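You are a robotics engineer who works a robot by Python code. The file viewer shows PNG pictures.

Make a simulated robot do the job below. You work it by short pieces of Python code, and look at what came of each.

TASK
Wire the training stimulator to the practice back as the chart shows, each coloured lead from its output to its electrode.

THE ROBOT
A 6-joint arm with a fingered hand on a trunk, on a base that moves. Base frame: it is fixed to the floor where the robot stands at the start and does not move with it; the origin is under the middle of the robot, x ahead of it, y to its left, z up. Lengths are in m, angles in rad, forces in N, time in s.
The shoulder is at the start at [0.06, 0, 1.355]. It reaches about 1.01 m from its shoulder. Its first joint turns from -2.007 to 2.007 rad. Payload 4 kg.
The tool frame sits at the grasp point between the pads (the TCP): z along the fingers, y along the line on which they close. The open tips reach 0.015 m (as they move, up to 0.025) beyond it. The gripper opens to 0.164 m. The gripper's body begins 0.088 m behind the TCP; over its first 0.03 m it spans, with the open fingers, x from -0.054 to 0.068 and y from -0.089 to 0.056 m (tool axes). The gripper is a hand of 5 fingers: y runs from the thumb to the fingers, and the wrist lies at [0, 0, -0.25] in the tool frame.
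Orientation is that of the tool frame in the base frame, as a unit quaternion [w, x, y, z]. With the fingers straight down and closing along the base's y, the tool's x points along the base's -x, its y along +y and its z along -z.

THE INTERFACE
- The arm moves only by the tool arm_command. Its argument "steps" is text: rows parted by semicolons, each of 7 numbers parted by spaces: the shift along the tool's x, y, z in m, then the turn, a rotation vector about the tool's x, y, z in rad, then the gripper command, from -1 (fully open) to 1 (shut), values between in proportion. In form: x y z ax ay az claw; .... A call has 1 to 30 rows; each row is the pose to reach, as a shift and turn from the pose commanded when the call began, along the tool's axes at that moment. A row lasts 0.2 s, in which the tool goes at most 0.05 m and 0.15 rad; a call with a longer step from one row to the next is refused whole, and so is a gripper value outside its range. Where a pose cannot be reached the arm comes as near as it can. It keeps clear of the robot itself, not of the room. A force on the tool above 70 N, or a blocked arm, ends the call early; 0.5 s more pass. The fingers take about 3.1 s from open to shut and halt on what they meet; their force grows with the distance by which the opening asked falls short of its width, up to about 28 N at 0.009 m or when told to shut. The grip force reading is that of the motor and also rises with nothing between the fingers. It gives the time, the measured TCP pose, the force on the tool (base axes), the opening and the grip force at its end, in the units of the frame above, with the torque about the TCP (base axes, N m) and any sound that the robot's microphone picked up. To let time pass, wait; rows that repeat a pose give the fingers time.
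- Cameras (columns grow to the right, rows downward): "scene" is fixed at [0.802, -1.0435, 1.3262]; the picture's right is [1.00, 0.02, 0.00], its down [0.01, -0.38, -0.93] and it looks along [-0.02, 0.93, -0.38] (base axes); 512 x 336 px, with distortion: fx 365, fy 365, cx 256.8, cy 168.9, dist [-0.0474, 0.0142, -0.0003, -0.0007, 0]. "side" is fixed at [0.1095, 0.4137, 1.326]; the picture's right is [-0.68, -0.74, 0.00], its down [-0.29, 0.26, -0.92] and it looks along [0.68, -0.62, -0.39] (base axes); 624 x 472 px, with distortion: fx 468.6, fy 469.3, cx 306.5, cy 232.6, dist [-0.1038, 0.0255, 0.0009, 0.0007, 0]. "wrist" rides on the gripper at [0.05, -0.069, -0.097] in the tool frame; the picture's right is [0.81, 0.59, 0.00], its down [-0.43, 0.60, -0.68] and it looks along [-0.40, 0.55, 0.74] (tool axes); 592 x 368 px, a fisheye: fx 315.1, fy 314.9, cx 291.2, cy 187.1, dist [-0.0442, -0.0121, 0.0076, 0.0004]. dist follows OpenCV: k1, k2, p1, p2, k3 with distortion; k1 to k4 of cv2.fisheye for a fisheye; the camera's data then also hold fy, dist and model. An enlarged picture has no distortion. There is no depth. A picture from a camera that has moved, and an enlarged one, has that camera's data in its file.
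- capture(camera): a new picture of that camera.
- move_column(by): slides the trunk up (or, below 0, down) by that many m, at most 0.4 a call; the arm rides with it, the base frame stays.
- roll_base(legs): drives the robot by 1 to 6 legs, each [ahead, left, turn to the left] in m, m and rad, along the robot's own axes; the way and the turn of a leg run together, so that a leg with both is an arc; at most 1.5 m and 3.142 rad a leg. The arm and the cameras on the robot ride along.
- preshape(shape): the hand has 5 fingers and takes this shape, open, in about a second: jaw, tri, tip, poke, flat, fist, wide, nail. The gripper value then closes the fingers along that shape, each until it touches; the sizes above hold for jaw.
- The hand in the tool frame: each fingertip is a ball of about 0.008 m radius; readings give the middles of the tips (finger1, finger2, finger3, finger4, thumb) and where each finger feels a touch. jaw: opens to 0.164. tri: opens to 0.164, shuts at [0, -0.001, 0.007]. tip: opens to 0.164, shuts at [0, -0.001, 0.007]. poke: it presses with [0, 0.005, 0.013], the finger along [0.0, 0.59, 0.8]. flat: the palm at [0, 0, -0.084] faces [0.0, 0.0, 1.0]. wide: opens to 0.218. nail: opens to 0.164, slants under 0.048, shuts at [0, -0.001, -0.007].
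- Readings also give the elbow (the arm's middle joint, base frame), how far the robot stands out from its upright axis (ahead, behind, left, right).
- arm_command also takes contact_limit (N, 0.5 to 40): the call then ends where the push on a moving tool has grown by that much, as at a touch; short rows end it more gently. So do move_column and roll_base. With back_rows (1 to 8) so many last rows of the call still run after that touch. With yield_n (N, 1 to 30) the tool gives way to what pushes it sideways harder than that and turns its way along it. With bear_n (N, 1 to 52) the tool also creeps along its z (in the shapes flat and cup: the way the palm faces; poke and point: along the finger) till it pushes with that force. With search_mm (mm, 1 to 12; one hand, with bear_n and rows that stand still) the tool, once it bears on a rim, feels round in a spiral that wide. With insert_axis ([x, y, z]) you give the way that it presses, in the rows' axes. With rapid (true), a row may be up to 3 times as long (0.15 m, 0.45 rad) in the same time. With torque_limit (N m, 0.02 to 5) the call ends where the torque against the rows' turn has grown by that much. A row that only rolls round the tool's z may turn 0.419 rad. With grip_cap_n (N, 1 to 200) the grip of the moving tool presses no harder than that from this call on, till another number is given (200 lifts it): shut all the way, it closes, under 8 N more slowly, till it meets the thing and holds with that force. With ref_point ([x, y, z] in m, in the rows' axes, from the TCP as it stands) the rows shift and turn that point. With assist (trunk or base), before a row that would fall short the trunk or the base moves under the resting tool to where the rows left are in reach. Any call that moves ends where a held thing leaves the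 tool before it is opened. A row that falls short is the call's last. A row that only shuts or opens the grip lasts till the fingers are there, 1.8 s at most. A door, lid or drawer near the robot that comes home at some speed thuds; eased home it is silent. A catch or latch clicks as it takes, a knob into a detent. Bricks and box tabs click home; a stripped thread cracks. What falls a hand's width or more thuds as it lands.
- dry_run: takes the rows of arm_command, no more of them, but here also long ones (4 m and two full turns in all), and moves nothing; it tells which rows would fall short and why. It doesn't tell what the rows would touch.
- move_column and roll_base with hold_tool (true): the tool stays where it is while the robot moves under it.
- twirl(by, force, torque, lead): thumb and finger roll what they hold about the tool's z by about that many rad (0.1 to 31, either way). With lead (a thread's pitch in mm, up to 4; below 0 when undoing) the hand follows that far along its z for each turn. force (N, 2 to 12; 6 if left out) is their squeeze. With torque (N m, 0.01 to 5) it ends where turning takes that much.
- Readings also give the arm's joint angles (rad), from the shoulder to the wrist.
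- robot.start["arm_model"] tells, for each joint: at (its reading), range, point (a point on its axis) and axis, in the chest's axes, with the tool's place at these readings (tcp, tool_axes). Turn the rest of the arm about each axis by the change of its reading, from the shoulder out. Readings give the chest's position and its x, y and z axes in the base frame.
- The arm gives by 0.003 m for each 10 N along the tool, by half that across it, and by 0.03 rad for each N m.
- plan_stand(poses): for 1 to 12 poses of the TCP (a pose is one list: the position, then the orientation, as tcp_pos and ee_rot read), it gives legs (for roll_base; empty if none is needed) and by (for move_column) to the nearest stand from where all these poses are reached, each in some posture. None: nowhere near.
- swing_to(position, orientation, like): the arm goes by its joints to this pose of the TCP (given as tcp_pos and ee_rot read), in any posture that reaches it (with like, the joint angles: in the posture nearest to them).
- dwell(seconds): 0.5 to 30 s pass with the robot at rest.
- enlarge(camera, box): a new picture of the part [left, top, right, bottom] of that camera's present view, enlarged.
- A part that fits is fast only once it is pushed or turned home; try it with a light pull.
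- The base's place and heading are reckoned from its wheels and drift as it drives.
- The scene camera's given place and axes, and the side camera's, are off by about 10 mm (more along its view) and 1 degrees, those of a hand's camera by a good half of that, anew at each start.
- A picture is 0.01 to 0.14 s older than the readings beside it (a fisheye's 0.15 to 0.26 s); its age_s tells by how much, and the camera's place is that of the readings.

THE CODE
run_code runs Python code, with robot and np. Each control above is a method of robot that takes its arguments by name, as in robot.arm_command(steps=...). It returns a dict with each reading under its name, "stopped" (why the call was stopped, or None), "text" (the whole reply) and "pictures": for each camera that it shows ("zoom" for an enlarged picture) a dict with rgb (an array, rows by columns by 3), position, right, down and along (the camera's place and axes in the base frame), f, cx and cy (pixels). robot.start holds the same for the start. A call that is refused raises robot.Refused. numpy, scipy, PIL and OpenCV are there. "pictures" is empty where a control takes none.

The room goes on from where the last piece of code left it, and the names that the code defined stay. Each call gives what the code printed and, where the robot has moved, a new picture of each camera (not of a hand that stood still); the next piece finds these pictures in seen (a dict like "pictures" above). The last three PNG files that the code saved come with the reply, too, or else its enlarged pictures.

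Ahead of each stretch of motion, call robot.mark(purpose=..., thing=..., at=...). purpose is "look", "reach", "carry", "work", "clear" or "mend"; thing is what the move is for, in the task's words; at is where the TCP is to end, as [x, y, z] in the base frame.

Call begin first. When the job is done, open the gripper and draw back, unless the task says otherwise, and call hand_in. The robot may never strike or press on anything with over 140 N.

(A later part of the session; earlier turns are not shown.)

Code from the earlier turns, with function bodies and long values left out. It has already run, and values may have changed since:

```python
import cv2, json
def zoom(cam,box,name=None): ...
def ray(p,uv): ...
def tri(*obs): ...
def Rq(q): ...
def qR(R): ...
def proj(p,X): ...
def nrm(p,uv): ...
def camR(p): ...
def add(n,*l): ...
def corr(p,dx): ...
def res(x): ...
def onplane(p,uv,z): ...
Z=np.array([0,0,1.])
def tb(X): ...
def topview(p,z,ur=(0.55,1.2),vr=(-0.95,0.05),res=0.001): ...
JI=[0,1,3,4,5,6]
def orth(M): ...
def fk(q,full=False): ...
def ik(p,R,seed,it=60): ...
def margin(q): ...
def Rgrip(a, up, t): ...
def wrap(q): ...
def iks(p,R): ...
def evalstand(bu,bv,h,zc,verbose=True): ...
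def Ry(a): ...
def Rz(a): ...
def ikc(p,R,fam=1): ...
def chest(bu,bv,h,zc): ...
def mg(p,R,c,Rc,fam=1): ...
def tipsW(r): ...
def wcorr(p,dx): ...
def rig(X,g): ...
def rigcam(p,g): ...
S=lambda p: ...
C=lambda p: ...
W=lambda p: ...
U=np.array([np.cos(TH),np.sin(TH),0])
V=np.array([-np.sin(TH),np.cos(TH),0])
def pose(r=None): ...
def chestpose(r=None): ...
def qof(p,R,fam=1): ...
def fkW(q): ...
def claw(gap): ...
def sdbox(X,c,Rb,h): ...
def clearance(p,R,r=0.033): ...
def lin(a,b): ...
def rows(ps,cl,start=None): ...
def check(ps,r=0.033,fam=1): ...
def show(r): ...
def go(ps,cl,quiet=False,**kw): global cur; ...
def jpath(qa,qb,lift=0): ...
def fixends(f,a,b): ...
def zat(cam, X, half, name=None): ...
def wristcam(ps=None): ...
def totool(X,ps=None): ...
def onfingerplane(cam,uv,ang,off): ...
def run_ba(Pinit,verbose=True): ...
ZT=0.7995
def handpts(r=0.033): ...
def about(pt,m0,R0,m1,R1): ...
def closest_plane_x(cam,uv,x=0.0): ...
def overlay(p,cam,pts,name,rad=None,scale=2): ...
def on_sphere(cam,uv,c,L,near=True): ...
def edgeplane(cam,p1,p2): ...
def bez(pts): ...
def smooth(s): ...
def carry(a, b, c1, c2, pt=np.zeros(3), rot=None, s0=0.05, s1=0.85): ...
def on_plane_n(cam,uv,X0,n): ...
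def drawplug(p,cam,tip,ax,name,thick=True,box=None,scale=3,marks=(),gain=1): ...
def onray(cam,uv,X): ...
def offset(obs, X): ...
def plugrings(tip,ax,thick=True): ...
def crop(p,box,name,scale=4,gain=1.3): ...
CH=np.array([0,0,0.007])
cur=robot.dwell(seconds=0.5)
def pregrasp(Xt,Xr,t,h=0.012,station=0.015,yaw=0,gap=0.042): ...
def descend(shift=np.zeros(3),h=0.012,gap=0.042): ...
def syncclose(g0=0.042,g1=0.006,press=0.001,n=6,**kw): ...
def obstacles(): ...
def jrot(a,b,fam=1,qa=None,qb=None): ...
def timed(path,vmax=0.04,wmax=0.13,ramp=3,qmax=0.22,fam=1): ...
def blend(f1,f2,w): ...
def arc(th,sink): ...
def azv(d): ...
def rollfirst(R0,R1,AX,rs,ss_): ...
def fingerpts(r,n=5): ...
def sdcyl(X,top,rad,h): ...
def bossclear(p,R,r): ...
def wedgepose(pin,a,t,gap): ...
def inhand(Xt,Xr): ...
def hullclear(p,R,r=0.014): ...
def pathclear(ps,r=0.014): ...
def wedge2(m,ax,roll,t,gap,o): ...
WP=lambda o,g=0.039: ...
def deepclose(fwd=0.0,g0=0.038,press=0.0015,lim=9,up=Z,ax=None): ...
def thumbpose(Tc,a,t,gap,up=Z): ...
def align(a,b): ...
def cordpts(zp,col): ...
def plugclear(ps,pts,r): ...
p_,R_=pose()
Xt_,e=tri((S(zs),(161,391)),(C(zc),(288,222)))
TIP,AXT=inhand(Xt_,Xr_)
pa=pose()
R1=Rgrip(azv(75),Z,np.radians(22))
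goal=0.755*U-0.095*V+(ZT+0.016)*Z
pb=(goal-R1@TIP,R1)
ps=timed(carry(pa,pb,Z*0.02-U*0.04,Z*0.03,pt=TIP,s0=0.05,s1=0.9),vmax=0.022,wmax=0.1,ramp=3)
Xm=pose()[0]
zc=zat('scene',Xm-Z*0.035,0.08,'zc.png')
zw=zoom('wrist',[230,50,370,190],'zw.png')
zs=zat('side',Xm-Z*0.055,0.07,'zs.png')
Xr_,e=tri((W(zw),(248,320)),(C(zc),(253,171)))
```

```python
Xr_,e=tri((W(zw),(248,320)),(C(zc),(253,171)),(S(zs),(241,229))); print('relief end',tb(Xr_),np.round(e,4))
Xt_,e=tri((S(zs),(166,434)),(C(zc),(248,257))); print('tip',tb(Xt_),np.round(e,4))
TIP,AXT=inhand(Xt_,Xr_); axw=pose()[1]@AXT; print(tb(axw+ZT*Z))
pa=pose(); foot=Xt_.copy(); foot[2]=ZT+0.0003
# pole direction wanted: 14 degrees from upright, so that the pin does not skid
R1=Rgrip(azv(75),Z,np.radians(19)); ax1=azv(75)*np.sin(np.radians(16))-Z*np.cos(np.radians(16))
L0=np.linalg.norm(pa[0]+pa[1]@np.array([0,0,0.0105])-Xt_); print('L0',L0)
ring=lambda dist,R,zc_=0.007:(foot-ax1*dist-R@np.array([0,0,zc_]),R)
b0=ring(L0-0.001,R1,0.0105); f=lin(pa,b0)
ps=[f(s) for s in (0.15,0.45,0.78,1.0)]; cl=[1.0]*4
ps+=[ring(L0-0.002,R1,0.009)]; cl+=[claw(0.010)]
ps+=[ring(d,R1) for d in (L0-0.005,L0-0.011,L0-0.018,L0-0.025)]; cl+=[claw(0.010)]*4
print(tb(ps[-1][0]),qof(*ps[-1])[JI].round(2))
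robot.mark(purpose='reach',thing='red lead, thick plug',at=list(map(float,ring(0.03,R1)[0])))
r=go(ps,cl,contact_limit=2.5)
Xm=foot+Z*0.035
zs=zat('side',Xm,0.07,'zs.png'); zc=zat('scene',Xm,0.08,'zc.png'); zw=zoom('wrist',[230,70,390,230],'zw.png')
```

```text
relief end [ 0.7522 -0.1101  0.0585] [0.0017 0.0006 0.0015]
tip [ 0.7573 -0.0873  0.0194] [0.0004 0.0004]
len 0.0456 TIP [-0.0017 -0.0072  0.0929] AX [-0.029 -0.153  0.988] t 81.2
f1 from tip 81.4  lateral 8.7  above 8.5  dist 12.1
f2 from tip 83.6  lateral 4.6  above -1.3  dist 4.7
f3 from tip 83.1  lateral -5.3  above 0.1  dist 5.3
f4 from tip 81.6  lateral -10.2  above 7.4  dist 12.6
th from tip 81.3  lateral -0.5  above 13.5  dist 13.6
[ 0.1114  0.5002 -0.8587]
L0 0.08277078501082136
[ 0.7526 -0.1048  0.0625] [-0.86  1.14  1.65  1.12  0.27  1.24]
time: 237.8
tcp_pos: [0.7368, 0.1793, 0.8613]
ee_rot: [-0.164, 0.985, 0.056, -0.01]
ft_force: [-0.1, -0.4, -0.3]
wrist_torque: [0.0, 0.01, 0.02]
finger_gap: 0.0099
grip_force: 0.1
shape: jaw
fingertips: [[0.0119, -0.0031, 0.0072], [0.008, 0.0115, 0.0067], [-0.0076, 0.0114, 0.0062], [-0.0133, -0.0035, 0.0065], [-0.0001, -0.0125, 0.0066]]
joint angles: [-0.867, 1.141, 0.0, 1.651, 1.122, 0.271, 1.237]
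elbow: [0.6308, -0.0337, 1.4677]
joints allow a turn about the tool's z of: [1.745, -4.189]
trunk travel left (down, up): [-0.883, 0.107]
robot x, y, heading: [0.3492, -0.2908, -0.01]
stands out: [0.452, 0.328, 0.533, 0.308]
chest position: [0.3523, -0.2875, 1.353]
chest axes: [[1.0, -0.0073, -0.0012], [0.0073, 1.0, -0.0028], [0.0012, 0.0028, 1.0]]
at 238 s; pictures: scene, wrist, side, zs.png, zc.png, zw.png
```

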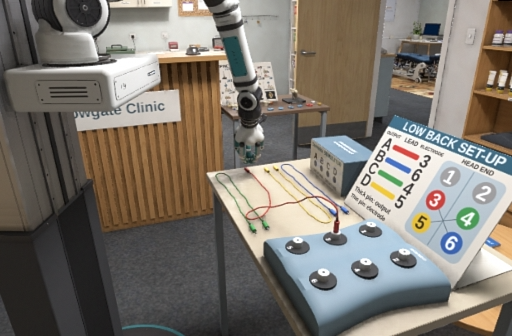

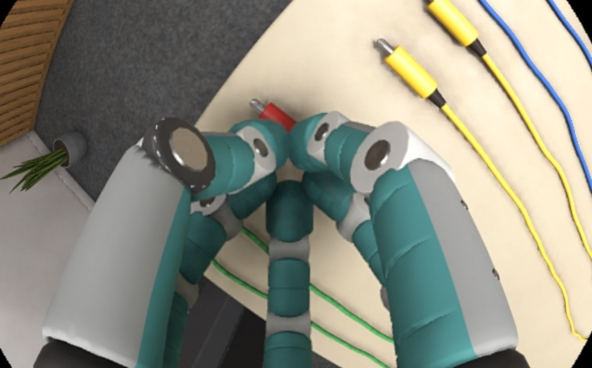

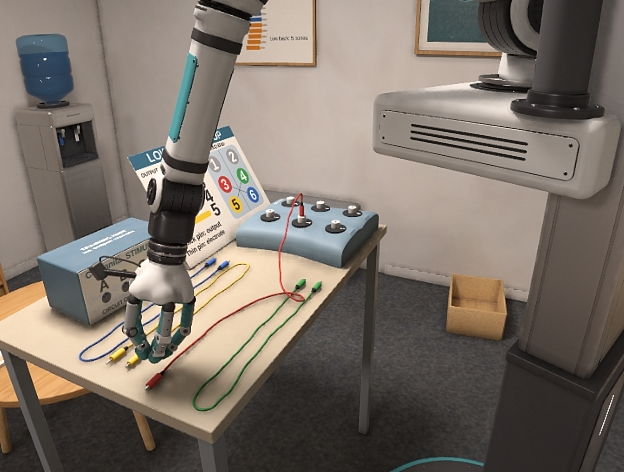

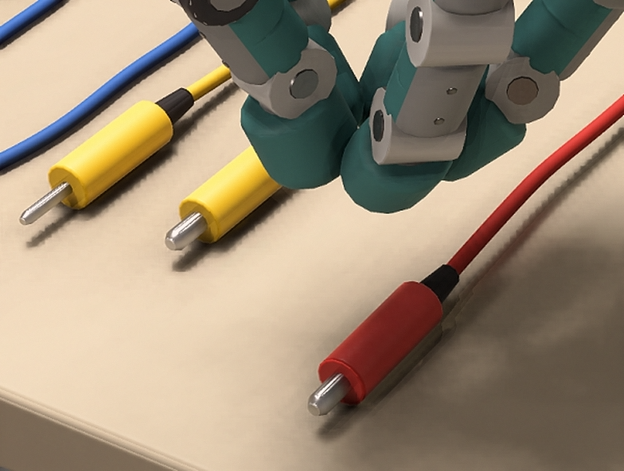

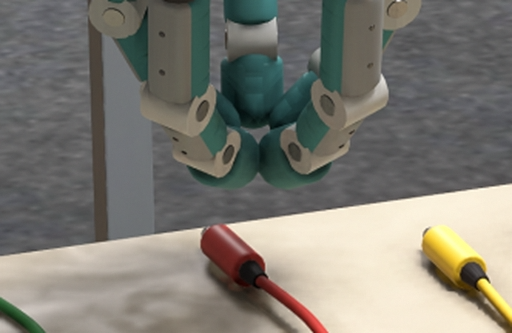

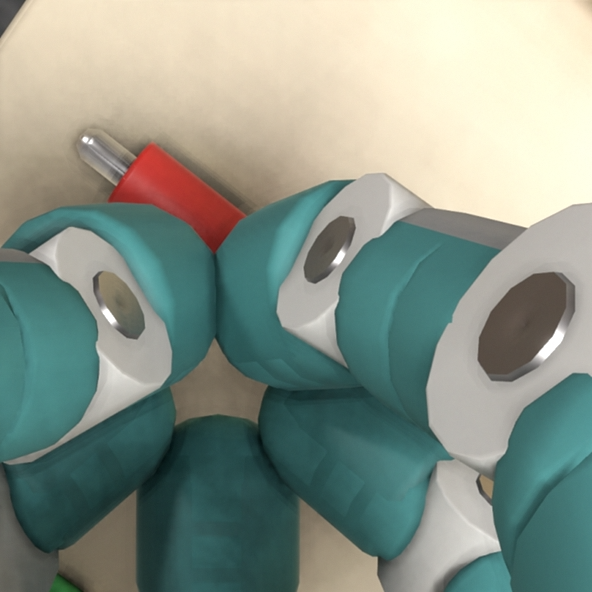

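```python
Xt_,e=tri((S(zs),(313,409)),(W(zw),(83,134))); print('tip',tb(Xt_),np.round(e,4))
Xf_,e=tri((S(zs),(341,381)),(W(zw),(131,173))); print('front',tb(Xf_),np.round(e,4))
Xr_,e=tri((S(zs),(453,271)),(C(zc),(259,280))); print('relief end',tb(Xr_),np.round(e,4))
print('side only',tb(onplane(S(zs),(313,409),ZT+0.006)),tb(onplane(S(zs),(453,271),ZT+0.006)),'wrist only',tb(onplane(W(zw),(83,134),ZT+0.006)))
d=Xt_-Xr_; print(np.linalg.norm(d),'az',np.degrees(np.arctan2(d@V,d@U))%360,'elev',np.degrees(np.arcsin(d[2]/np.linalg.norm(d))))
az=np.degrees(np.arctan2(d@V,d@U))
for t in (5,8,20,35): print(t,qof(*thumbpose(Xt_+Z*0.01,azv(az),t,0.033))[JI].round(2))
```

```text
tip [ 0.7471 -0.0673  0.0054] [0.0016 0.0016]
front [ 0.7477 -0.0765  0.0053] [0.0015 0.0015]
relief end [ 0.7476 -0.1147  0.0072] [0.0002 0.0002]
side only [ 0.7458 -0.0682  0.006 ] [ 0.7489 -0.1159  0.006 ] wrist only [ 0.7483 -0.0661  0.006 ]
0.047504772704727916 az 90.51269428119022 elev -2.1683302792193566
5 [-0.96  1.28  1.41  0.19  0.41  1.97]
8 [-0.94  1.28  1.43  0.33  0.38  1.81]
20 [-0.86  1.29  1.49  1.02  0.37  1.07]
35 [-0.76  1.36  1.49  1.5   0.57  0.52]
at 238 s; pictures: none, as the robot has not moved
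```

```python
aP=azv(90.5); Xt_=onplane(W(zw),(83,134),ZT+0.006)*0.7+0.3*onplane(S(zs),(313,409),ZT+0.006)
Tc=Xt_+aP*0.001; Tc[2]=ZT+0.026
pa=pose(); pb=thumbpose(Tc,aP,7,0.034)
ps=timed(carry(pa,pb,np.zeros(3)-Z*0.002,Z*0.015,pt=CH,s0=0,s1=0.85),vmax=0.012,wmax=0.09,ramp=2); check(ps,0.025)
r=go(ps,claw(0.034))
print(np.array([tb(x) for x in tipsW(cur)]).round(4))
Xm=Xt_-aP*0.022+Z*0.008
zs=zat('side',Xm,0.05,'zs.png'); zc=zat('scene',Xm,0.05,'zc.png'); zw=zoom('wrist',[230,90,410,270],'zw.png')
```

```text
rows 7 min margin [1.0086 1.4508 0.924  1.8146 1.0176 1.1277] min|j5| 0.27 max dq [0.0224 0.0323 0.0566 0.2137 0.0453 0.1684]
{'table': 0.0132, 'stim': 0.1641, 'chart': 0.3167, 'back': 0.4117, 'E1': 0.4871, 'E2': 0.5921, 'E3': 0.475, 'E4': 0.5816, 'E5': 0.4756, 'E6': 0.5824} end q [-0.9462  1.2545  1.4389  0.2751  0.3942  1.8734]
time: 239.6
tcp_pos: [0.7277, 0.1902, 0.8297]
ee_rot: [-0.061, 0.98, 0.191, -0.013]
ft_force: [0.6, 0.0, 0.9]
wrist_torque: [0.02, -0.01, 0.01]
finger_gap: 0.0331
grip_force: 0.0
shape: jaw
fingertips: [[0.0238, -0.0084, 0.0066], [0.0148, 0.02, 0.0073], [-0.015, 0.0199, 0.0077], [-0.0239, -0.008, 0.0066], [0.0003, -0.0246, 0.0068]]
joint angles: [-0.949, 1.253, 0.0, 1.442, 0.281, 0.394, 1.873]
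elbow: [0.6154, -0.0109, 1.4287]
joints allow a turn about the tool's z of: [1.047, -4.887]
trunk travel left (down, up): [-0.883, 0.107]
robot x, y, heading: [0.3492, -0.2908, -0.01]
stands out: [0.446, 0.328, 0.584, 0.308]
chest position: [0.3523, -0.2873, 1.353]
chest axes: [[1.0, -0.0073, -0.0011], [0.0073, 1.0, -0.0029], [0.0012, 0.0029, 1.0]]
[[ 0.7704 -0.0812  0.0246]
 [ 0.7616 -0.1094  0.0204]
 [ 0.7318 -0.1095  0.0201]
 [ 0.7227 -0.082   0.0247]
 [ 0.7467 -0.0653  0.0265]]
at 240 s; pictures: scene, wrist, side, zs.png, zc.png, zw.png
```

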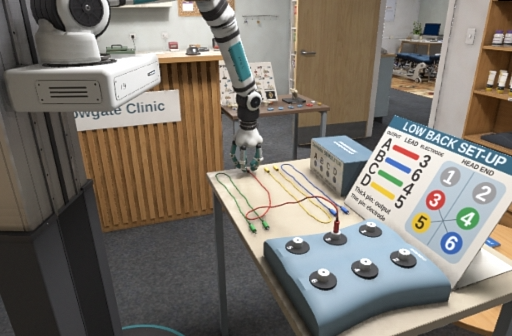

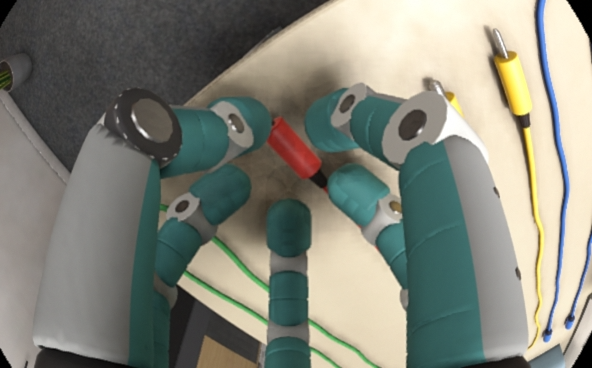

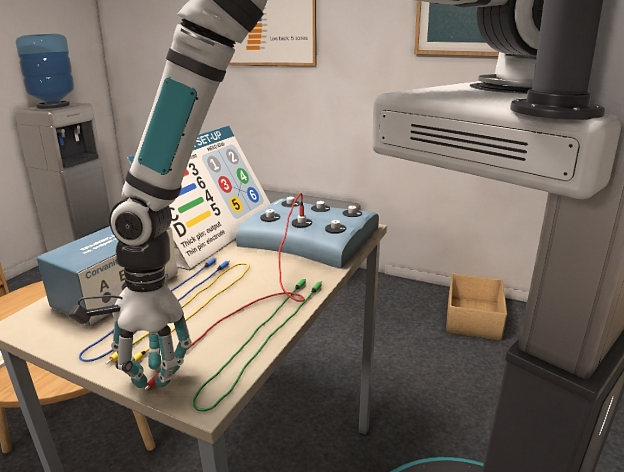

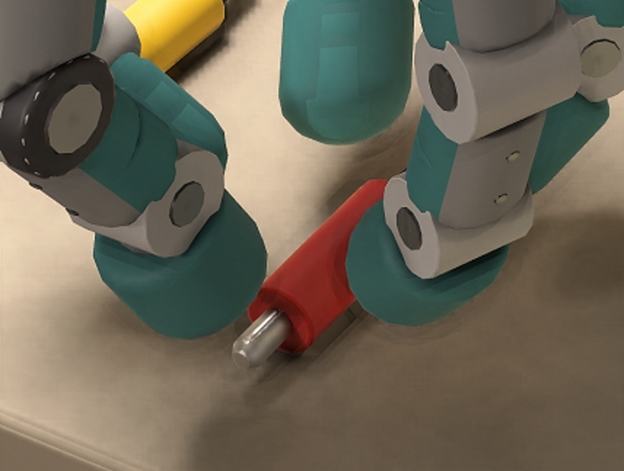

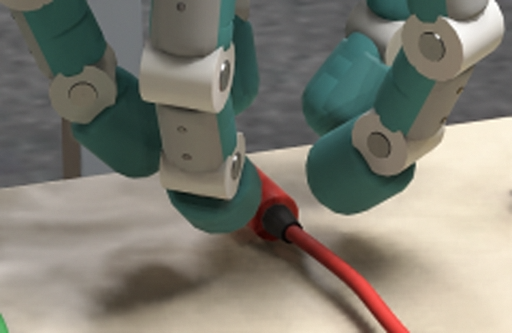

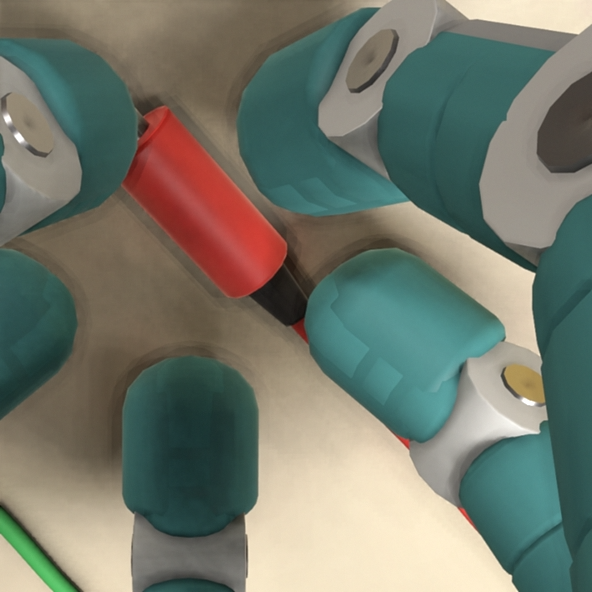

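```python
from scipy.optimize import minimize
def colmask(zp,col):
    hsv=cv2.cvtColor(np.ascontiguousarray(zp['rgb']),cv2.COLOR_RGB2HSV).astype(float); h_,s_,v_=hsv[...,0]*2,hsv[...,1]/255,hsv[...,2]/255
    mk={'red':((h_<14)|(h_>345))&(s_>0.42),'blue':(h_>208)&(h_<240)&(s_>0.45),'green':(h_>95)&(h_<148)&(s_>0.4),'yellow':(h_>38)&(h_<62)&(s_>0.58)}[col]&(v_>0.1)
    bg=(h_>18)&(h_<50)&(s_>0.1)&(s_<0.5)&(v_>0.15)
    return mk,bg&~mk
def bodyhull(cam,front,ax_,n=24):
    e1_=np.cross(ax_,[0.3,0.5,0.81]);e1_/=np.linalg.norm(e1_);e2_=np.cross(ax_,e1_); an=np.linspace(0,2*np.pi,n,endpoint=False)
    ring=np.outer(np.cos(an),e1_)+np.outer(np.sin(an),e2_)
    pts=np.vstack([front-ax_*s+rr*ring for s,rr in ((0,0.005),(0.001,0.006),(0.027,0.006),(0.028,0.005))])
    return cv2.convexHull(proj(cam,pts).astype(np.float32))
def silcost(cam,mk,bg,front,ax_):
    im=np.zeros(mk.shape,np.uint8); cv2.fillConvexPoly(im,np.round(bodyhull(cam,front,ax_)*16).astype(np.int32),255,cv2.LINE_AA,4); w=im/255.
    return float(((1-w)*mk).sum()+(w*bg).sum())
def bodymask(zp,cam,col,front,ax_):
    mk,bg=colmask(zp,col); px=cam['f']/np.linalg.norm(front-cam['position']); k=int(px*0.0046)|1
    op=cv2.morphologyEx(mk.astype(np.uint8),cv2.MORPH_OPEN,cv2.getStructuringElement(cv2.MORPH_ELLIPSE,(k,k)))
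    op=cv2.dilate(op,np.ones((k//2|1,k//2|1),np.uint8))>0
    near=np.zeros(mk.shape,np.uint8); cv2.fillConvexPoly(near,bodyhull(cam,front,ax_).astype(np.int32),1); near=cv2.dilate(near,np.ones((2*k+1,2*k+1),np.uint8))>0
    return mk&op&near,bg
def fitflat(zp,cam,col,front,az,h=0.006):
    mk,bg=bodymask(zp,cam,col,front,azv(az))
    g=lambda x:(np.array([front[0]+x[0]*1e-3,front[1]+x[1]*1e-3,ZT+h]),azv(az+x[2]*2))
    x=np.zeros(3)
    for st in (2.0,0.7):
        x=minimize(lambda x:silcost(cam,mk,bg,*g(x)),x,method='Nelder-Mead',options=dict(initial_simplex=np.vstack([x,x+st*np.eye(3)]),xatol=0.03,fatol=1)).x
    fr,ax_=g(x); print(col,'front',tb(fr).round(4),'az %.1f'%(az+x[2]*2),'cost %.0f of %d'%(silcost(cam,mk,bg,fr,ax_),mk.sum()))
    return fr,az+x[2]*2
Fk,azk=fitflat(zw,W(zw),'red',Xt_-aP*0.009,90.5); drawplug(zw,W(zw),Fk+azv(azk)*0.009,azv(azk),'a.png',scale=1.3)
Fs,azs=fitflat(zs,S(zs),'red',Xt_-aP*0.009,90.5)
Tt=tipsW(cur); overlay(zs,S(zs),Tt,'b.png',0.008,1.3)
```

```text
red front [ 0.7485 -0.0746  0.006 ] az 94.6 cost 159 of 15616
red front [ 0.7458 -0.076   0.006 ] az 95.7 cost 1978 of 8082
at 240 s; pictures: a.png, b.png
```

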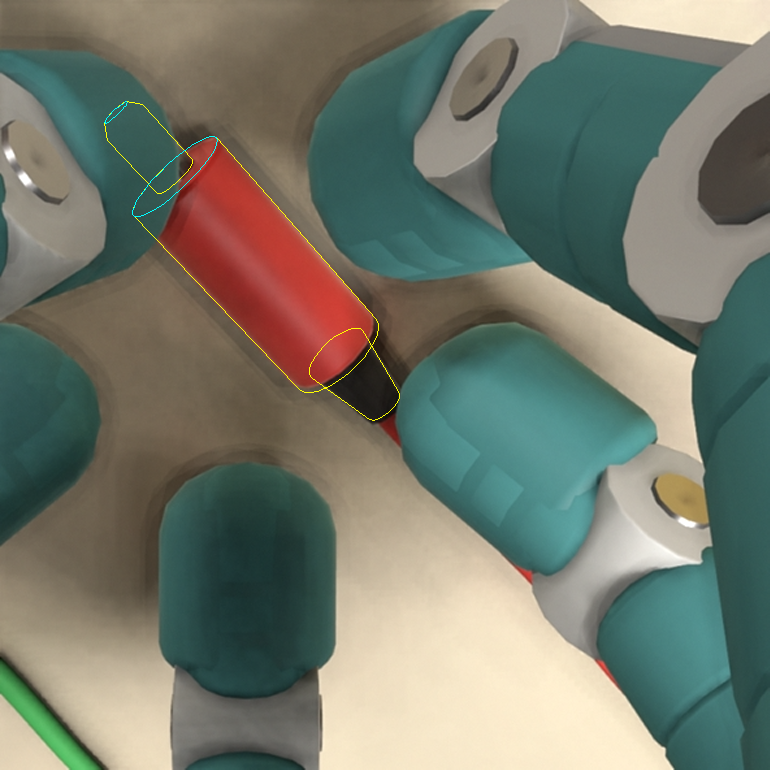

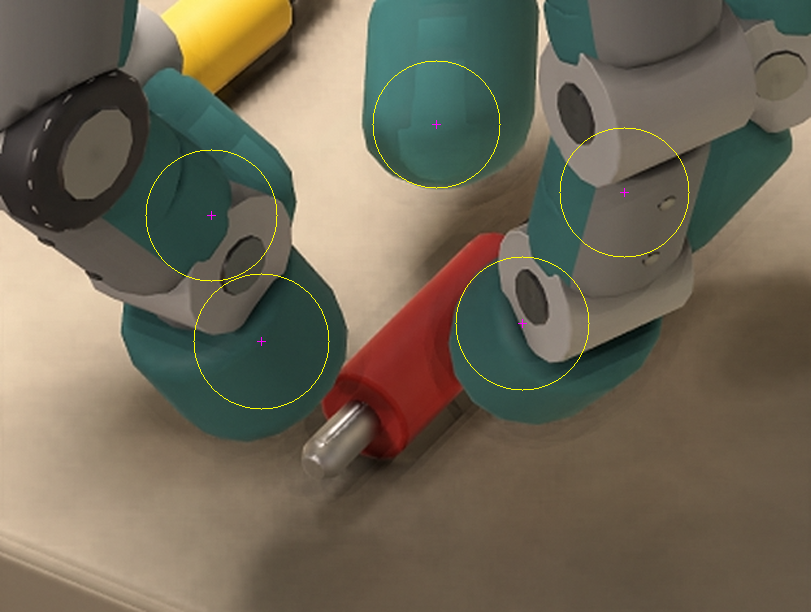

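```python
aP=azv(94.6)
def TP(Fr,aP,x,h,t,g):
    c=Fr+aP*x; c=np.array([c[0],c[1],ZT+h]); return thumbpose(c,aP,t,g)
ps=[TP(Fk,aP,x,h,t,0.034) for x,h,t in ((0.0096,0.0235,5.5),(0.0096,0.020,4),(0.0096,0.0172,3),(0.010,0.0155,2.6),(0.011,0.014,2.4),(0.012,0.0127,2.3),(0.0127,0.0117,2.3),(0.013,0.011,2.3))]
r=go(ps,claw(0.034),contact_limit=2.5)
print(np.array([tb(x) for x in tipsW(cur)]).round(4))
zs=zat('side',Xm,0.05,'zs.png'); zc=zat('scene',Xm,0.05,'zc.png'); zw=zoom('wrist',[230,90,410,270],'zw.png')
```

```text
time: 242.0
tcp_pos: [0.7301, 0.1926, 0.8171]
ee_rot: [-0.019, 0.974, 0.227, -0.008]
ft_force: [0.2, -0.7, 1.7]
wrist_torque: [-0.02, -0.03, 0.02]
finger_gap: 0.0337
grip_force: 0.0
shape: jaw
fingertips: [[0.0238, -0.0084, 0.0066], [0.0148, 0.02, 0.0073], [-0.015, 0.0199, 0.0077], [-0.0239, -0.008, 0.0066], [0.0003, -0.0246, 0.0068]]
touch: [-, -, [-0.0097, 0.0201, 0.0137], -, -]
joint angles: [-0.979, 1.311, 0.0, 1.346, 0.08, 0.469, 2.012]
elbow: [0.6066, -0.0041, 1.4085]
joints allow a turn about the tool's z of: [0.873, -5.061]
trunk travel left (down, up): [-0.883, 0.107]
robot x, y, heading: [0.3492, -0.2908, -0.01]
stands out: [0.442, 0.328, 0.599, 0.308]
chest position: [0.3522, -0.2873, 1.353]
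chest axes: [[1.0, -0.0073, -0.0011], [0.0073, 1.0, -0.0029], [0.0011, 0.0029, 1.0]]
stopped in row 8: the force on the tool changed by as much as was asked; the commanded pose now lies on the row's line, as far along as the tool got
[[ 0.7728 -0.0786  0.0112]
 [ 0.7661 -0.1076  0.0094]
 [ 0.7364 -0.1099  0.0092]
 [ 0.7253 -0.0829  0.0115]
 [ 0.748  -0.0644  0.0118]]
at 242 s; pictures: scene, wrist, side, zs.png, zc.png, zw.png
```

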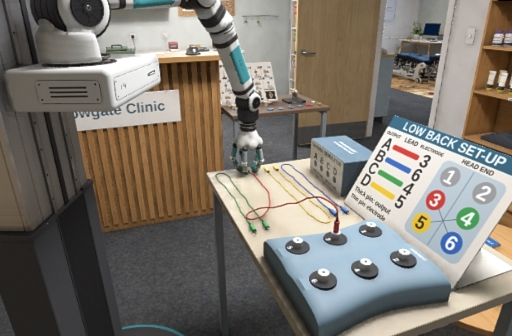

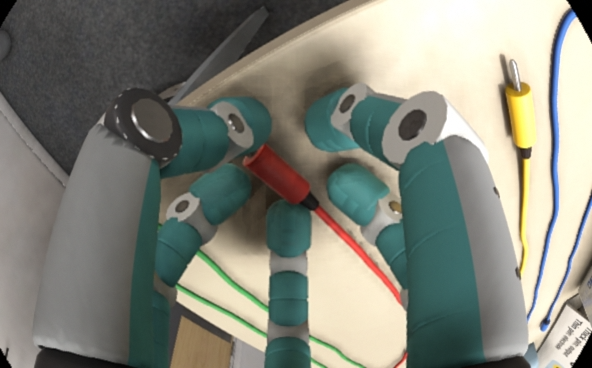

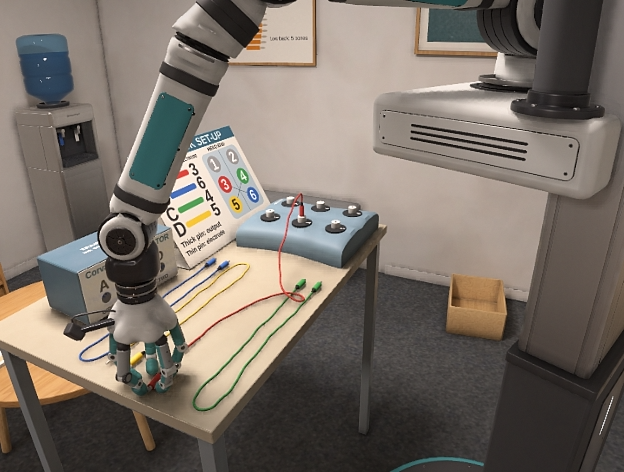

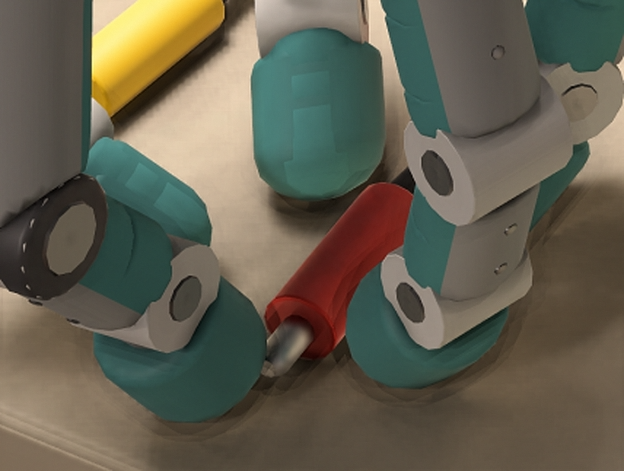

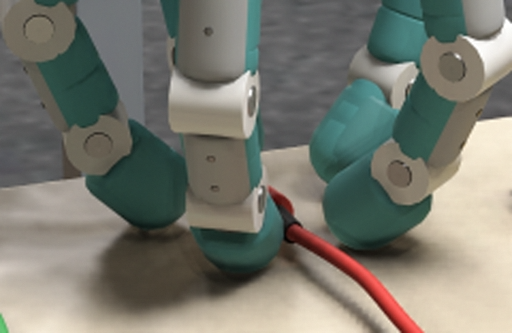

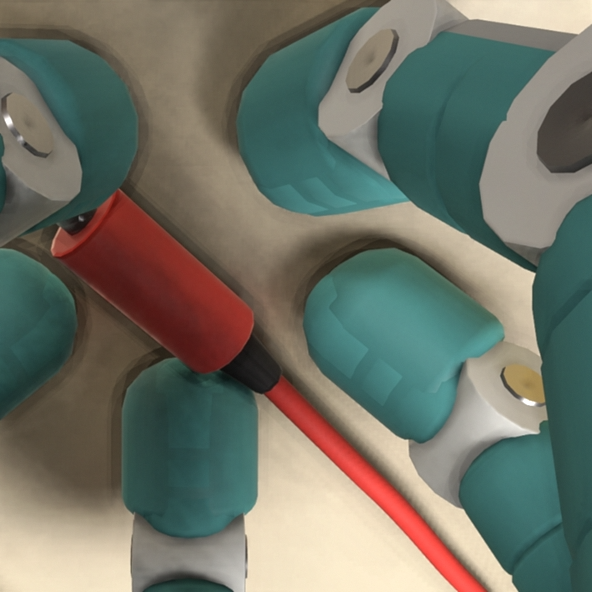

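```python
F2,az2=fitflat(zw,W(zw),'red',Fk-U*0.005,102); drawplug(zw,W(zw),F2+azv(az2)*0.009,azv(az2),'a.png',scale=1.3)
Xt2,e=tri((S(zs),(268,369)),(W(zw),(60,203))); print(tb(Xt2),e)
print('side',tb(onplane(S(zs),(268,369),ZT+0.006)),tb(onplane(S(zs),(299,328),ZT+0.006)))
print(tb(tri((W(zw),(270,382)),(C(zc),(289,231)))[0]))
```

```text
red front [ 0.743  -0.0753  0.006 ] az 101.2 cost 118 of 17697
[ 0.7418 -0.0712  0.0045] [0.001449440756559814, 0.0014494407565598696]
side [ 0.74   -0.0682  0.006 ] [ 0.7421 -0.0771  0.006 ]
[ 0.749  -0.1126  0.006 ]
at 242 s; pictures: a.png
```

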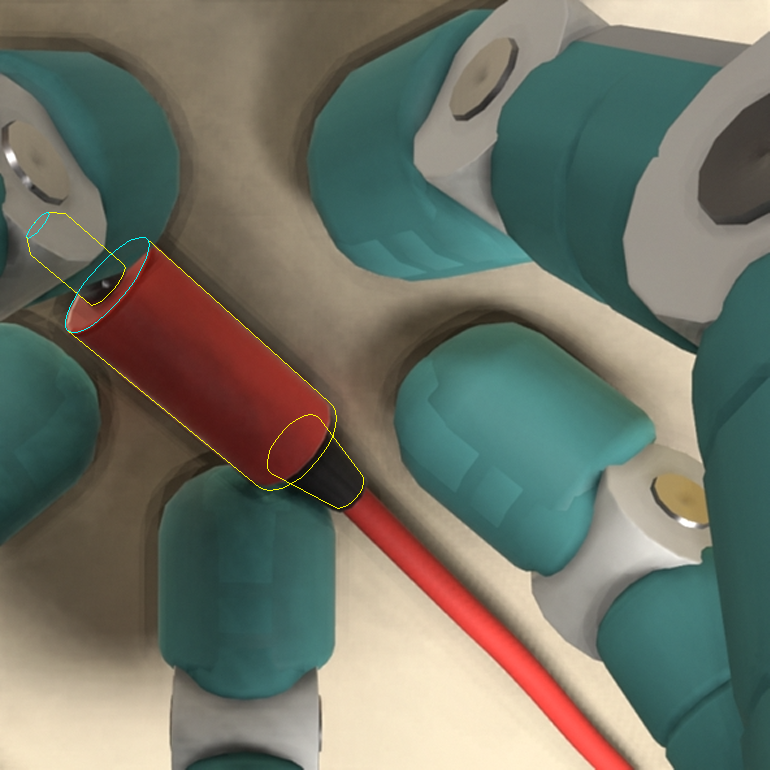

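```python
aP=azv(100); pa=pose(); pb=TP(F2,aP,0.0013,0.0255,11,0.034)
ps=timed(carry(pa,pb,Z*0.016,Z*0.006,pt=CH,s0=0.2,s1=1),vmax=0.007,wmax=0.08,ramp=1); print(len(ps))
r=go(ps,claw(0.034))
print(np.array([tb(x) for x in tipsW(cur)]).round(4))
zs=zat('side',Xm,0.05,'zs.png'); zw=zoom('wrist',[230,90,410,270],'zw.png')
Fk,azk=fitflat(zw,W(zw),'red',F2,az2)
```

```text
5
time: 243.4
tcp_pos: [0.7315, 0.1828, 0.8253]
ee_rot: [-0.09, 0.958, 0.271, -0.021]
ft_force: [0.2, 0.5, 0.2]
wrist_torque: [-0.01, -0.01, -0.03]
finger_gap: 0.0338
grip_force: 0.0
shape: jaw
fingertips: [[0.0238, -0.0084, 0.0066], [0.0152, 0.021, 0.0071], [-0.015, 0.0199, 0.0077], [-0.0239, -0.008, 0.0066], [0.0003, -0.0246, 0.0068]]
joint angles: [-0.908, 1.258, 0.0, 1.457, 0.468, 0.387, 1.489]
elbow: [0.627, -0.0184, 1.4277]
joints allow a turn about the tool's z of: [1.396, -4.538]
trunk travel left (down, up): [-0.883, 0.107]
robot x, y, heading: [0.3492, -0.2908, -0.01]
stands out: [0.458, 0.328, 0.574, 0.308]
chest position: [0.3523, -0.2874, 1.353]
chest axes: [[1.0, -0.0072, -0.0012], [0.0072, 1.0, -0.0029], [0.0012, 0.0028, 1.0]]
[[ 0.7693 -0.0854  0.0211]
 [ 0.7659 -0.1152  0.0151]
 [ 0.736  -0.1193  0.0144]
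 [ 0.7224 -0.094   0.0206]
 [ 0.7434 -0.0737  0.0236]]
red front [ 0.7464 -0.0752  0.006 ] az 99.8 cost 80 of 13522
at 243 s; pictures: scene, wrist, side, zs.png, zw.png
```

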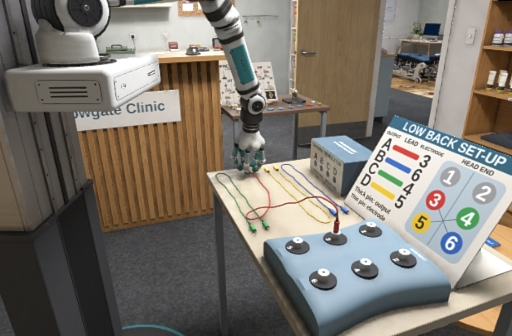

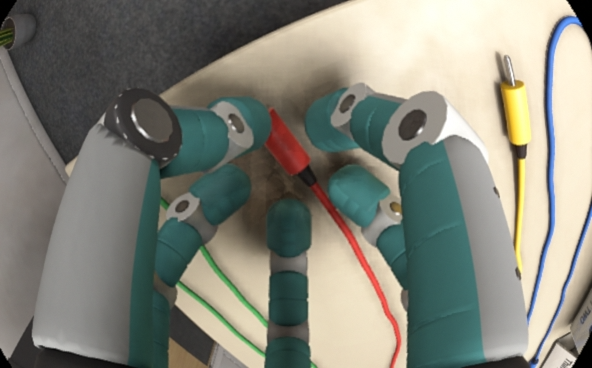

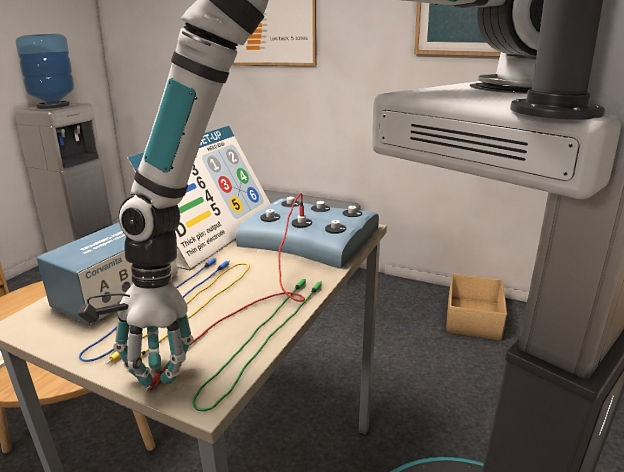

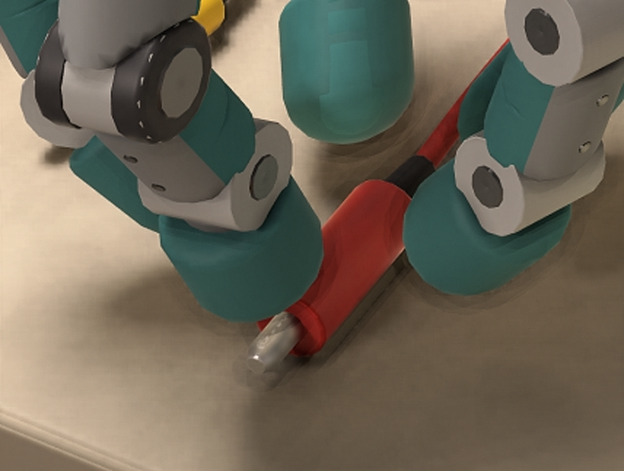

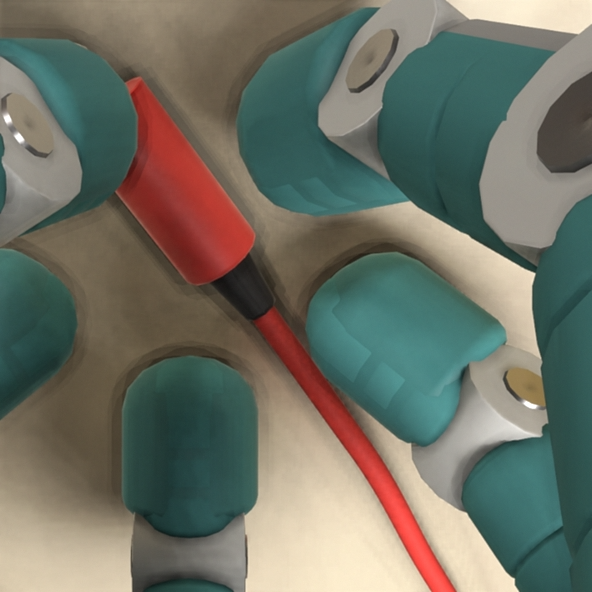

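```python
aP=azv(99.8); Fk=Fk-pose()[1][:,0]*0.002; Fk[2]=ZT+0.006
ps=[TP(Fk,aP,0.0013,h,10.5,0.034) for h in (0.0225,0.021,0.020,0.019,0.018,0.017)]
r=go(ps,claw(0.034),contact_limit=1.2)
print(np.array([tb(x) for x in tipsW(cur)]).round(4))
zs=zat('side',Xm,0.05,'zs.png'); zw=zoom('wrist',[230,90,410,270],'zw.png')
```

```text
time: 245.2
tcp_pos: [0.7326, 0.1828, 0.8195]
ee_rot: [-0.092, 0.959, 0.268, -0.025]
ft_force: [0.1, 0.5, 1.0]
wrist_torque: [0.01, 0.03, 0.01]
finger_gap: 0.0337
grip_force: 0.0
shape: jaw
fingertips: [[0.0238, -0.0084, 0.0066], [0.0152, 0.021, 0.0071], [-0.015, 0.0199, 0.0077], [-0.0239, -0.008, 0.0066], [0.0003, -0.0246, 0.0068]]
touch: [-, -, -, -, [-0.0002, -0.0213, 0.0136]]
joint angles: [-0.904, 1.278, 0.0, 1.433, 0.471, 0.401, 1.489]
elbow: [0.6294, -0.0215, 1.4187]
joints allow a turn about the tool's z of: [1.396, -4.538]
trunk travel left (down, up): [-0.883, 0.107]
robot x, y, heading: [0.3492, -0.2908, -0.01]
stands out: [0.462, 0.328, 0.574, 0.308]
chest position: [0.3523, -0.2875, 1.353]
chest axes: [[1.0, -0.0073, -0.0011], [0.0073, 1.0, -0.0028], [0.0012, 0.0028, 1.0]]
stopped in row 6: the force on the tool changed by as much as was asked; the commanded pose now lies on the row's line, as far along as the tool got
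[[ 0.7704 -0.0859  0.0151]
 [ 0.7667 -0.1157  0.0091]
 [ 0.7368 -0.1196  0.0086]
 [ 0.7234 -0.0943  0.015 ]
 [ 0.7445 -0.0741  0.018 ]]
at 245 s; pictures: scene, wrist, side, zs.png, zw.png
```

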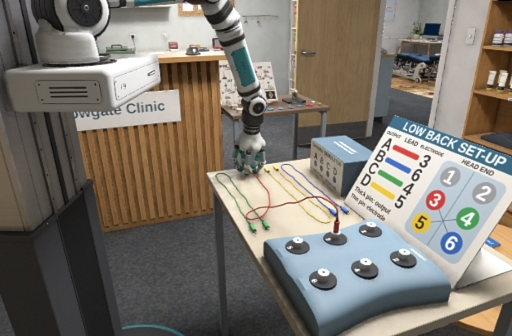

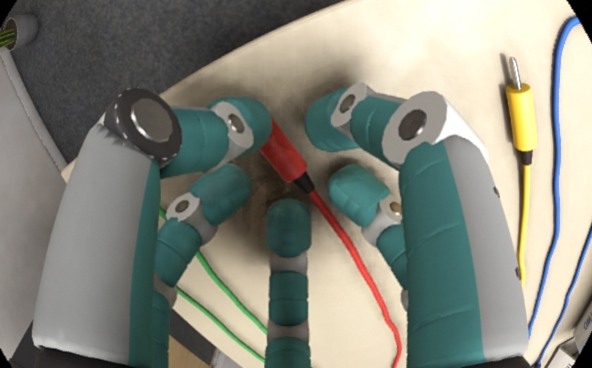

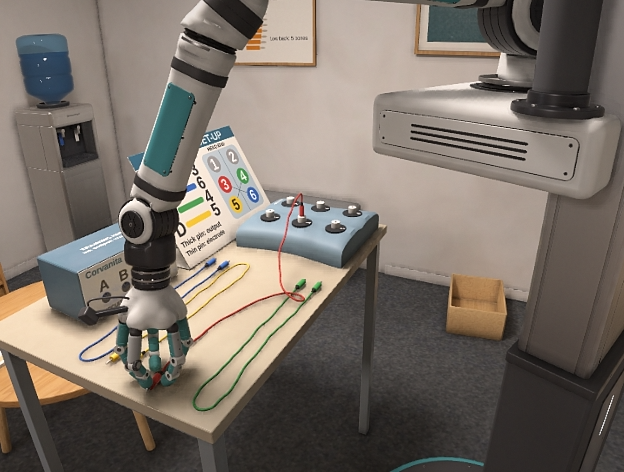

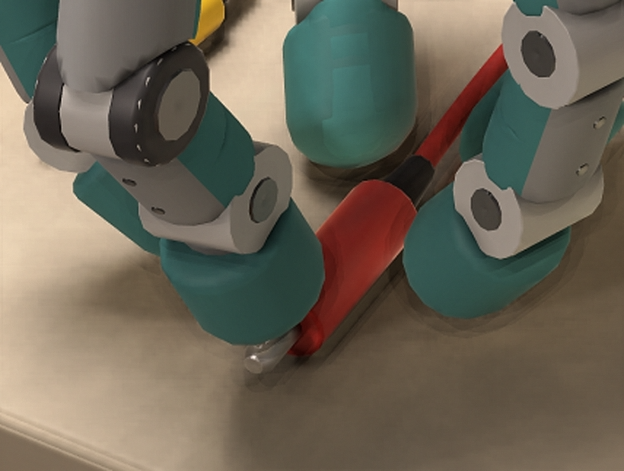

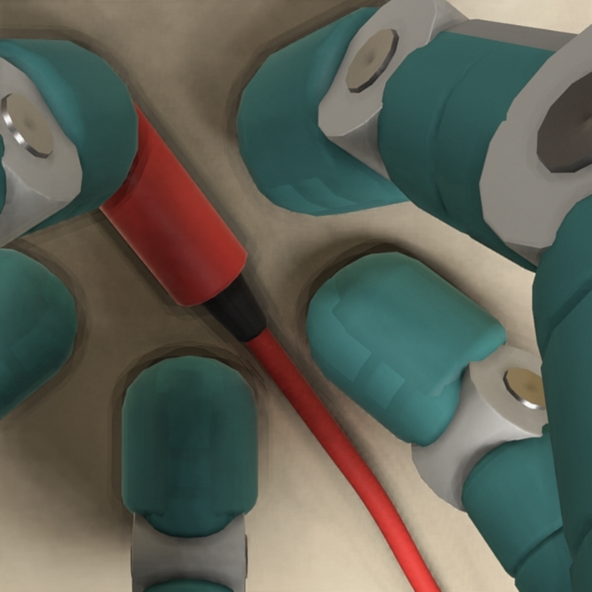

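```python
p_,R_=pose(); Tc=p_+R_@np.array([0,-0.025,0.0068])
ps=[thumbpose(Tc+aP*x-Z*z,aP,t,0.034) for x,z,t in ((0.0004,0.0004,10.2),(0.0018,0.0006,10),(0.0034,0.0009,9.6),(0.005,0.0013,9.1),(0.0062,0.0017,8.7))]
r=go(ps,claw(0.034),contact_limit=4)
print(np.array([tb(x) for x in tipsW(cur)]).round(4))
zs=zat('side',Xm,0.05,'zs.png'); zc=zat('scene',Xm,0.05,'zc.png'); zw=zoom('wrist',[230,90,410,270],'zw.png')
```

```text
time: 246.5
tcp_pos: [0.7298, 0.1884, 0.8195]
ee_rot: [-0.069, 0.96, 0.269, -0.023]
ft_force: [0.5, 0.3, 0.3]
wrist_torque: [0.0, -0.06, -0.01]
finger_gap: 0.0338
grip_force: 0.1
shape: jaw
fingertips: [[0.0238, -0.0084, 0.0066], [0.0152, 0.021, 0.0071], [-0.015, 0.0199, 0.0077], [-0.0239, -0.008, 0.0066], [-0.0001, -0.0253, 0.0066]]
joint angles: [-0.93, 1.285, 0.0, 1.41, 0.351, 0.415, 1.628]
elbow: [0.6243, -0.0145, 1.4158]
joints allow a turn about the tool's z of: [1.396, -4.538]
trunk travel left (down, up): [-0.883, 0.107]
robot x, y, heading: [0.3492, -0.2908, -0.01]
stands out: [0.455, 0.328, 0.584, 0.308]
chest position: [0.3523, -0.2873, 1.353]
chest axes: [[1.0, -0.0073, -0.0012], [0.0073, 1.0, -0.0029], [0.0012, 0.0029, 1.0]]
[[ 0.7698 -0.0798  0.0145]
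 [ 0.7662 -0.1099  0.0098]
 [ 0.7363 -0.1139  0.0096]
 [ 0.7229 -0.0883  0.0148]
 [ 0.7434 -0.0674  0.0171]]
at 246 s; pictures: scene, wrist, side, zs.png, zc.png, zw.png
```

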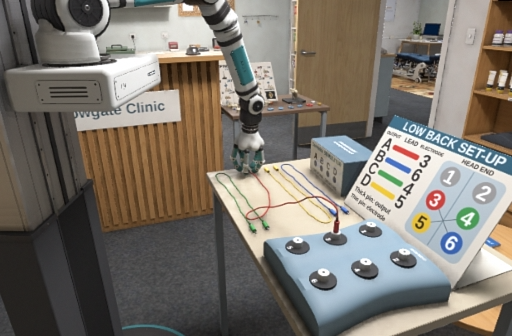

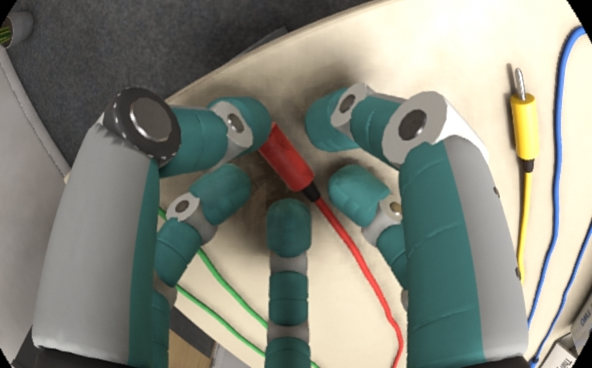

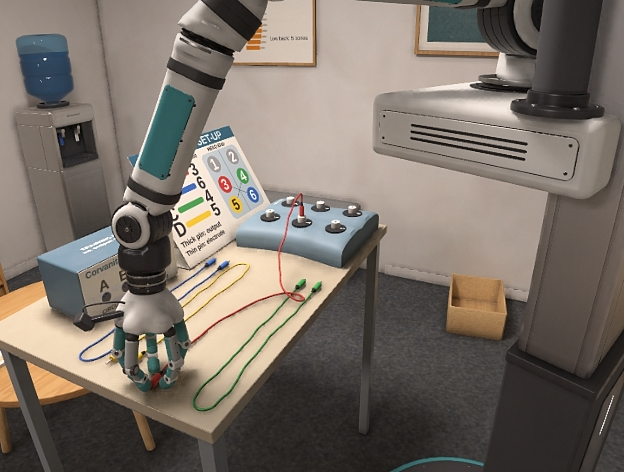

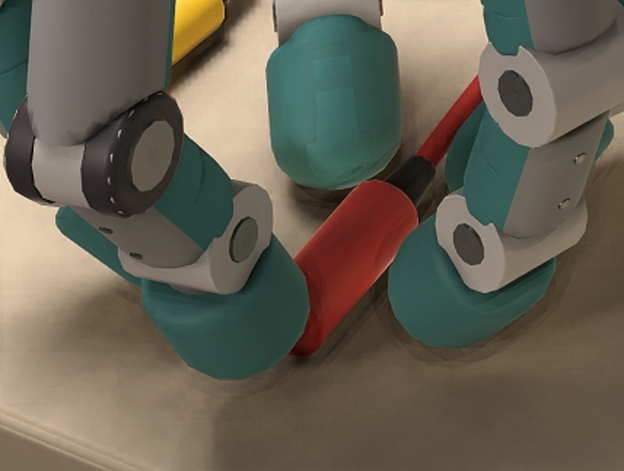

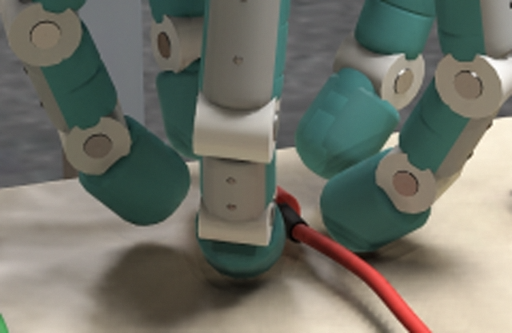

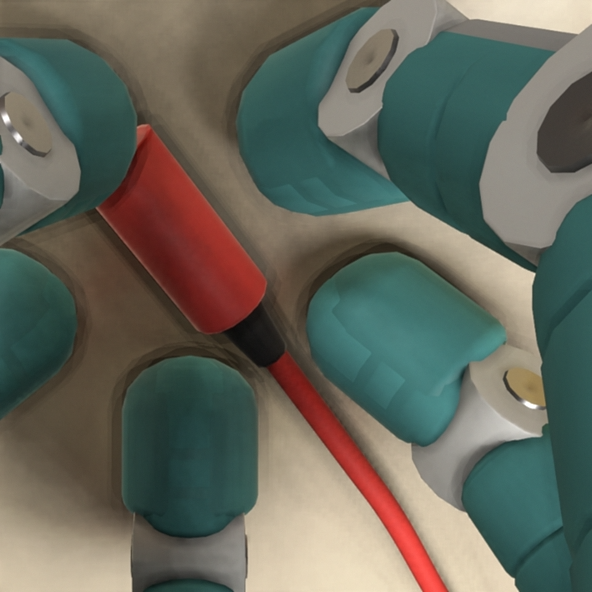

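```python
p_,R_=pose(); Tc=p_+R_@np.array([0,-0.025,0.0068]); x0=(Tc-Fk)@aP; print('x0',x0,tb(Tc))
seq=((x0-0.001,0.0195,10.5),(0.003,0.0215,12),(0.0,0.0212,12),(-0.0005,0.0192,11),(-0.0005,0.0176,9.5),(-0.0003,0.0166,8.5),(0.0012,0.0164,8.3),(0.0028,0.0162,8.1),(0.004,0.016,8))
ps=[TP(Fk,aP,x,h,t,0.034) for x,h,t in seq]
r=go(ps,claw(0.034),contact_limit=5)
print(np.array([tb(x) for x in tipsW(cur)]).round(4))
zs=zat('side',Xm,0.05,'zs.png'); zc=zat('scene',Xm,0.05,'zc.png'); zw=zoom('wrist',[230,90,410,270],'zw.png')
```

```text
x0 0.007867121902191758 [ 0.7436 -0.0677  0.0169]
time: 248.6
tcp_pos: [0.7348, 0.1815, 0.8215]
ee_rot: [-0.078, 0.96, 0.268, -0.019]
ft_force: [-0.4, 1.1, 4.3]
wrist_torque: [0.07, 0.04, 0.0]
finger_gap: 0.0333
grip_force: 0.2
shape: jaw
fingertips: [[0.0238, -0.0084, 0.0066], [0.0152, 0.021, 0.0071], [-0.015, 0.0199, 0.0077], [-0.0239, -0.008, 0.0066], [0.0001, -0.025, 0.0074]]
touch: [-, -, -, -, [0.0006, -0.0229, 0.0139]]
joint angles: [-0.913, 1.272, 0.0, 1.436, 0.394, 0.393, 1.569]
elbow: [0.6249, -0.019, 1.4205]
joints allow a turn about the tool's z of: [1.396, -4.538]
trunk travel left (down, up): [-0.883, 0.107]
robot x, y, heading: [0.3492, -0.2908, -0.01]
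stands out: [0.459, 0.328, 0.575, 0.308]
chest position: [0.3521, -0.2877, 1.353]
chest axes: [[1.0, -0.0073, -0.001], [0.0073, 1.0, -0.0026], [0.001, 0.0026, 1.0]]
stopped in row 8: the force on the tool changed by as much as was asked; the commanded pose now lies on the row's line, as far along as the tool got
[[ 0.772  -0.0881  0.017 ]
 [ 0.7684 -0.118   0.0117]
 [ 0.7384 -0.1219  0.0111]
 [ 0.725  -0.0964  0.0166]
 [ 0.7459 -0.0757  0.0187]]
at 249 s; pictures: scene, wrist, side, zs.png, zc.png, zw.png
```

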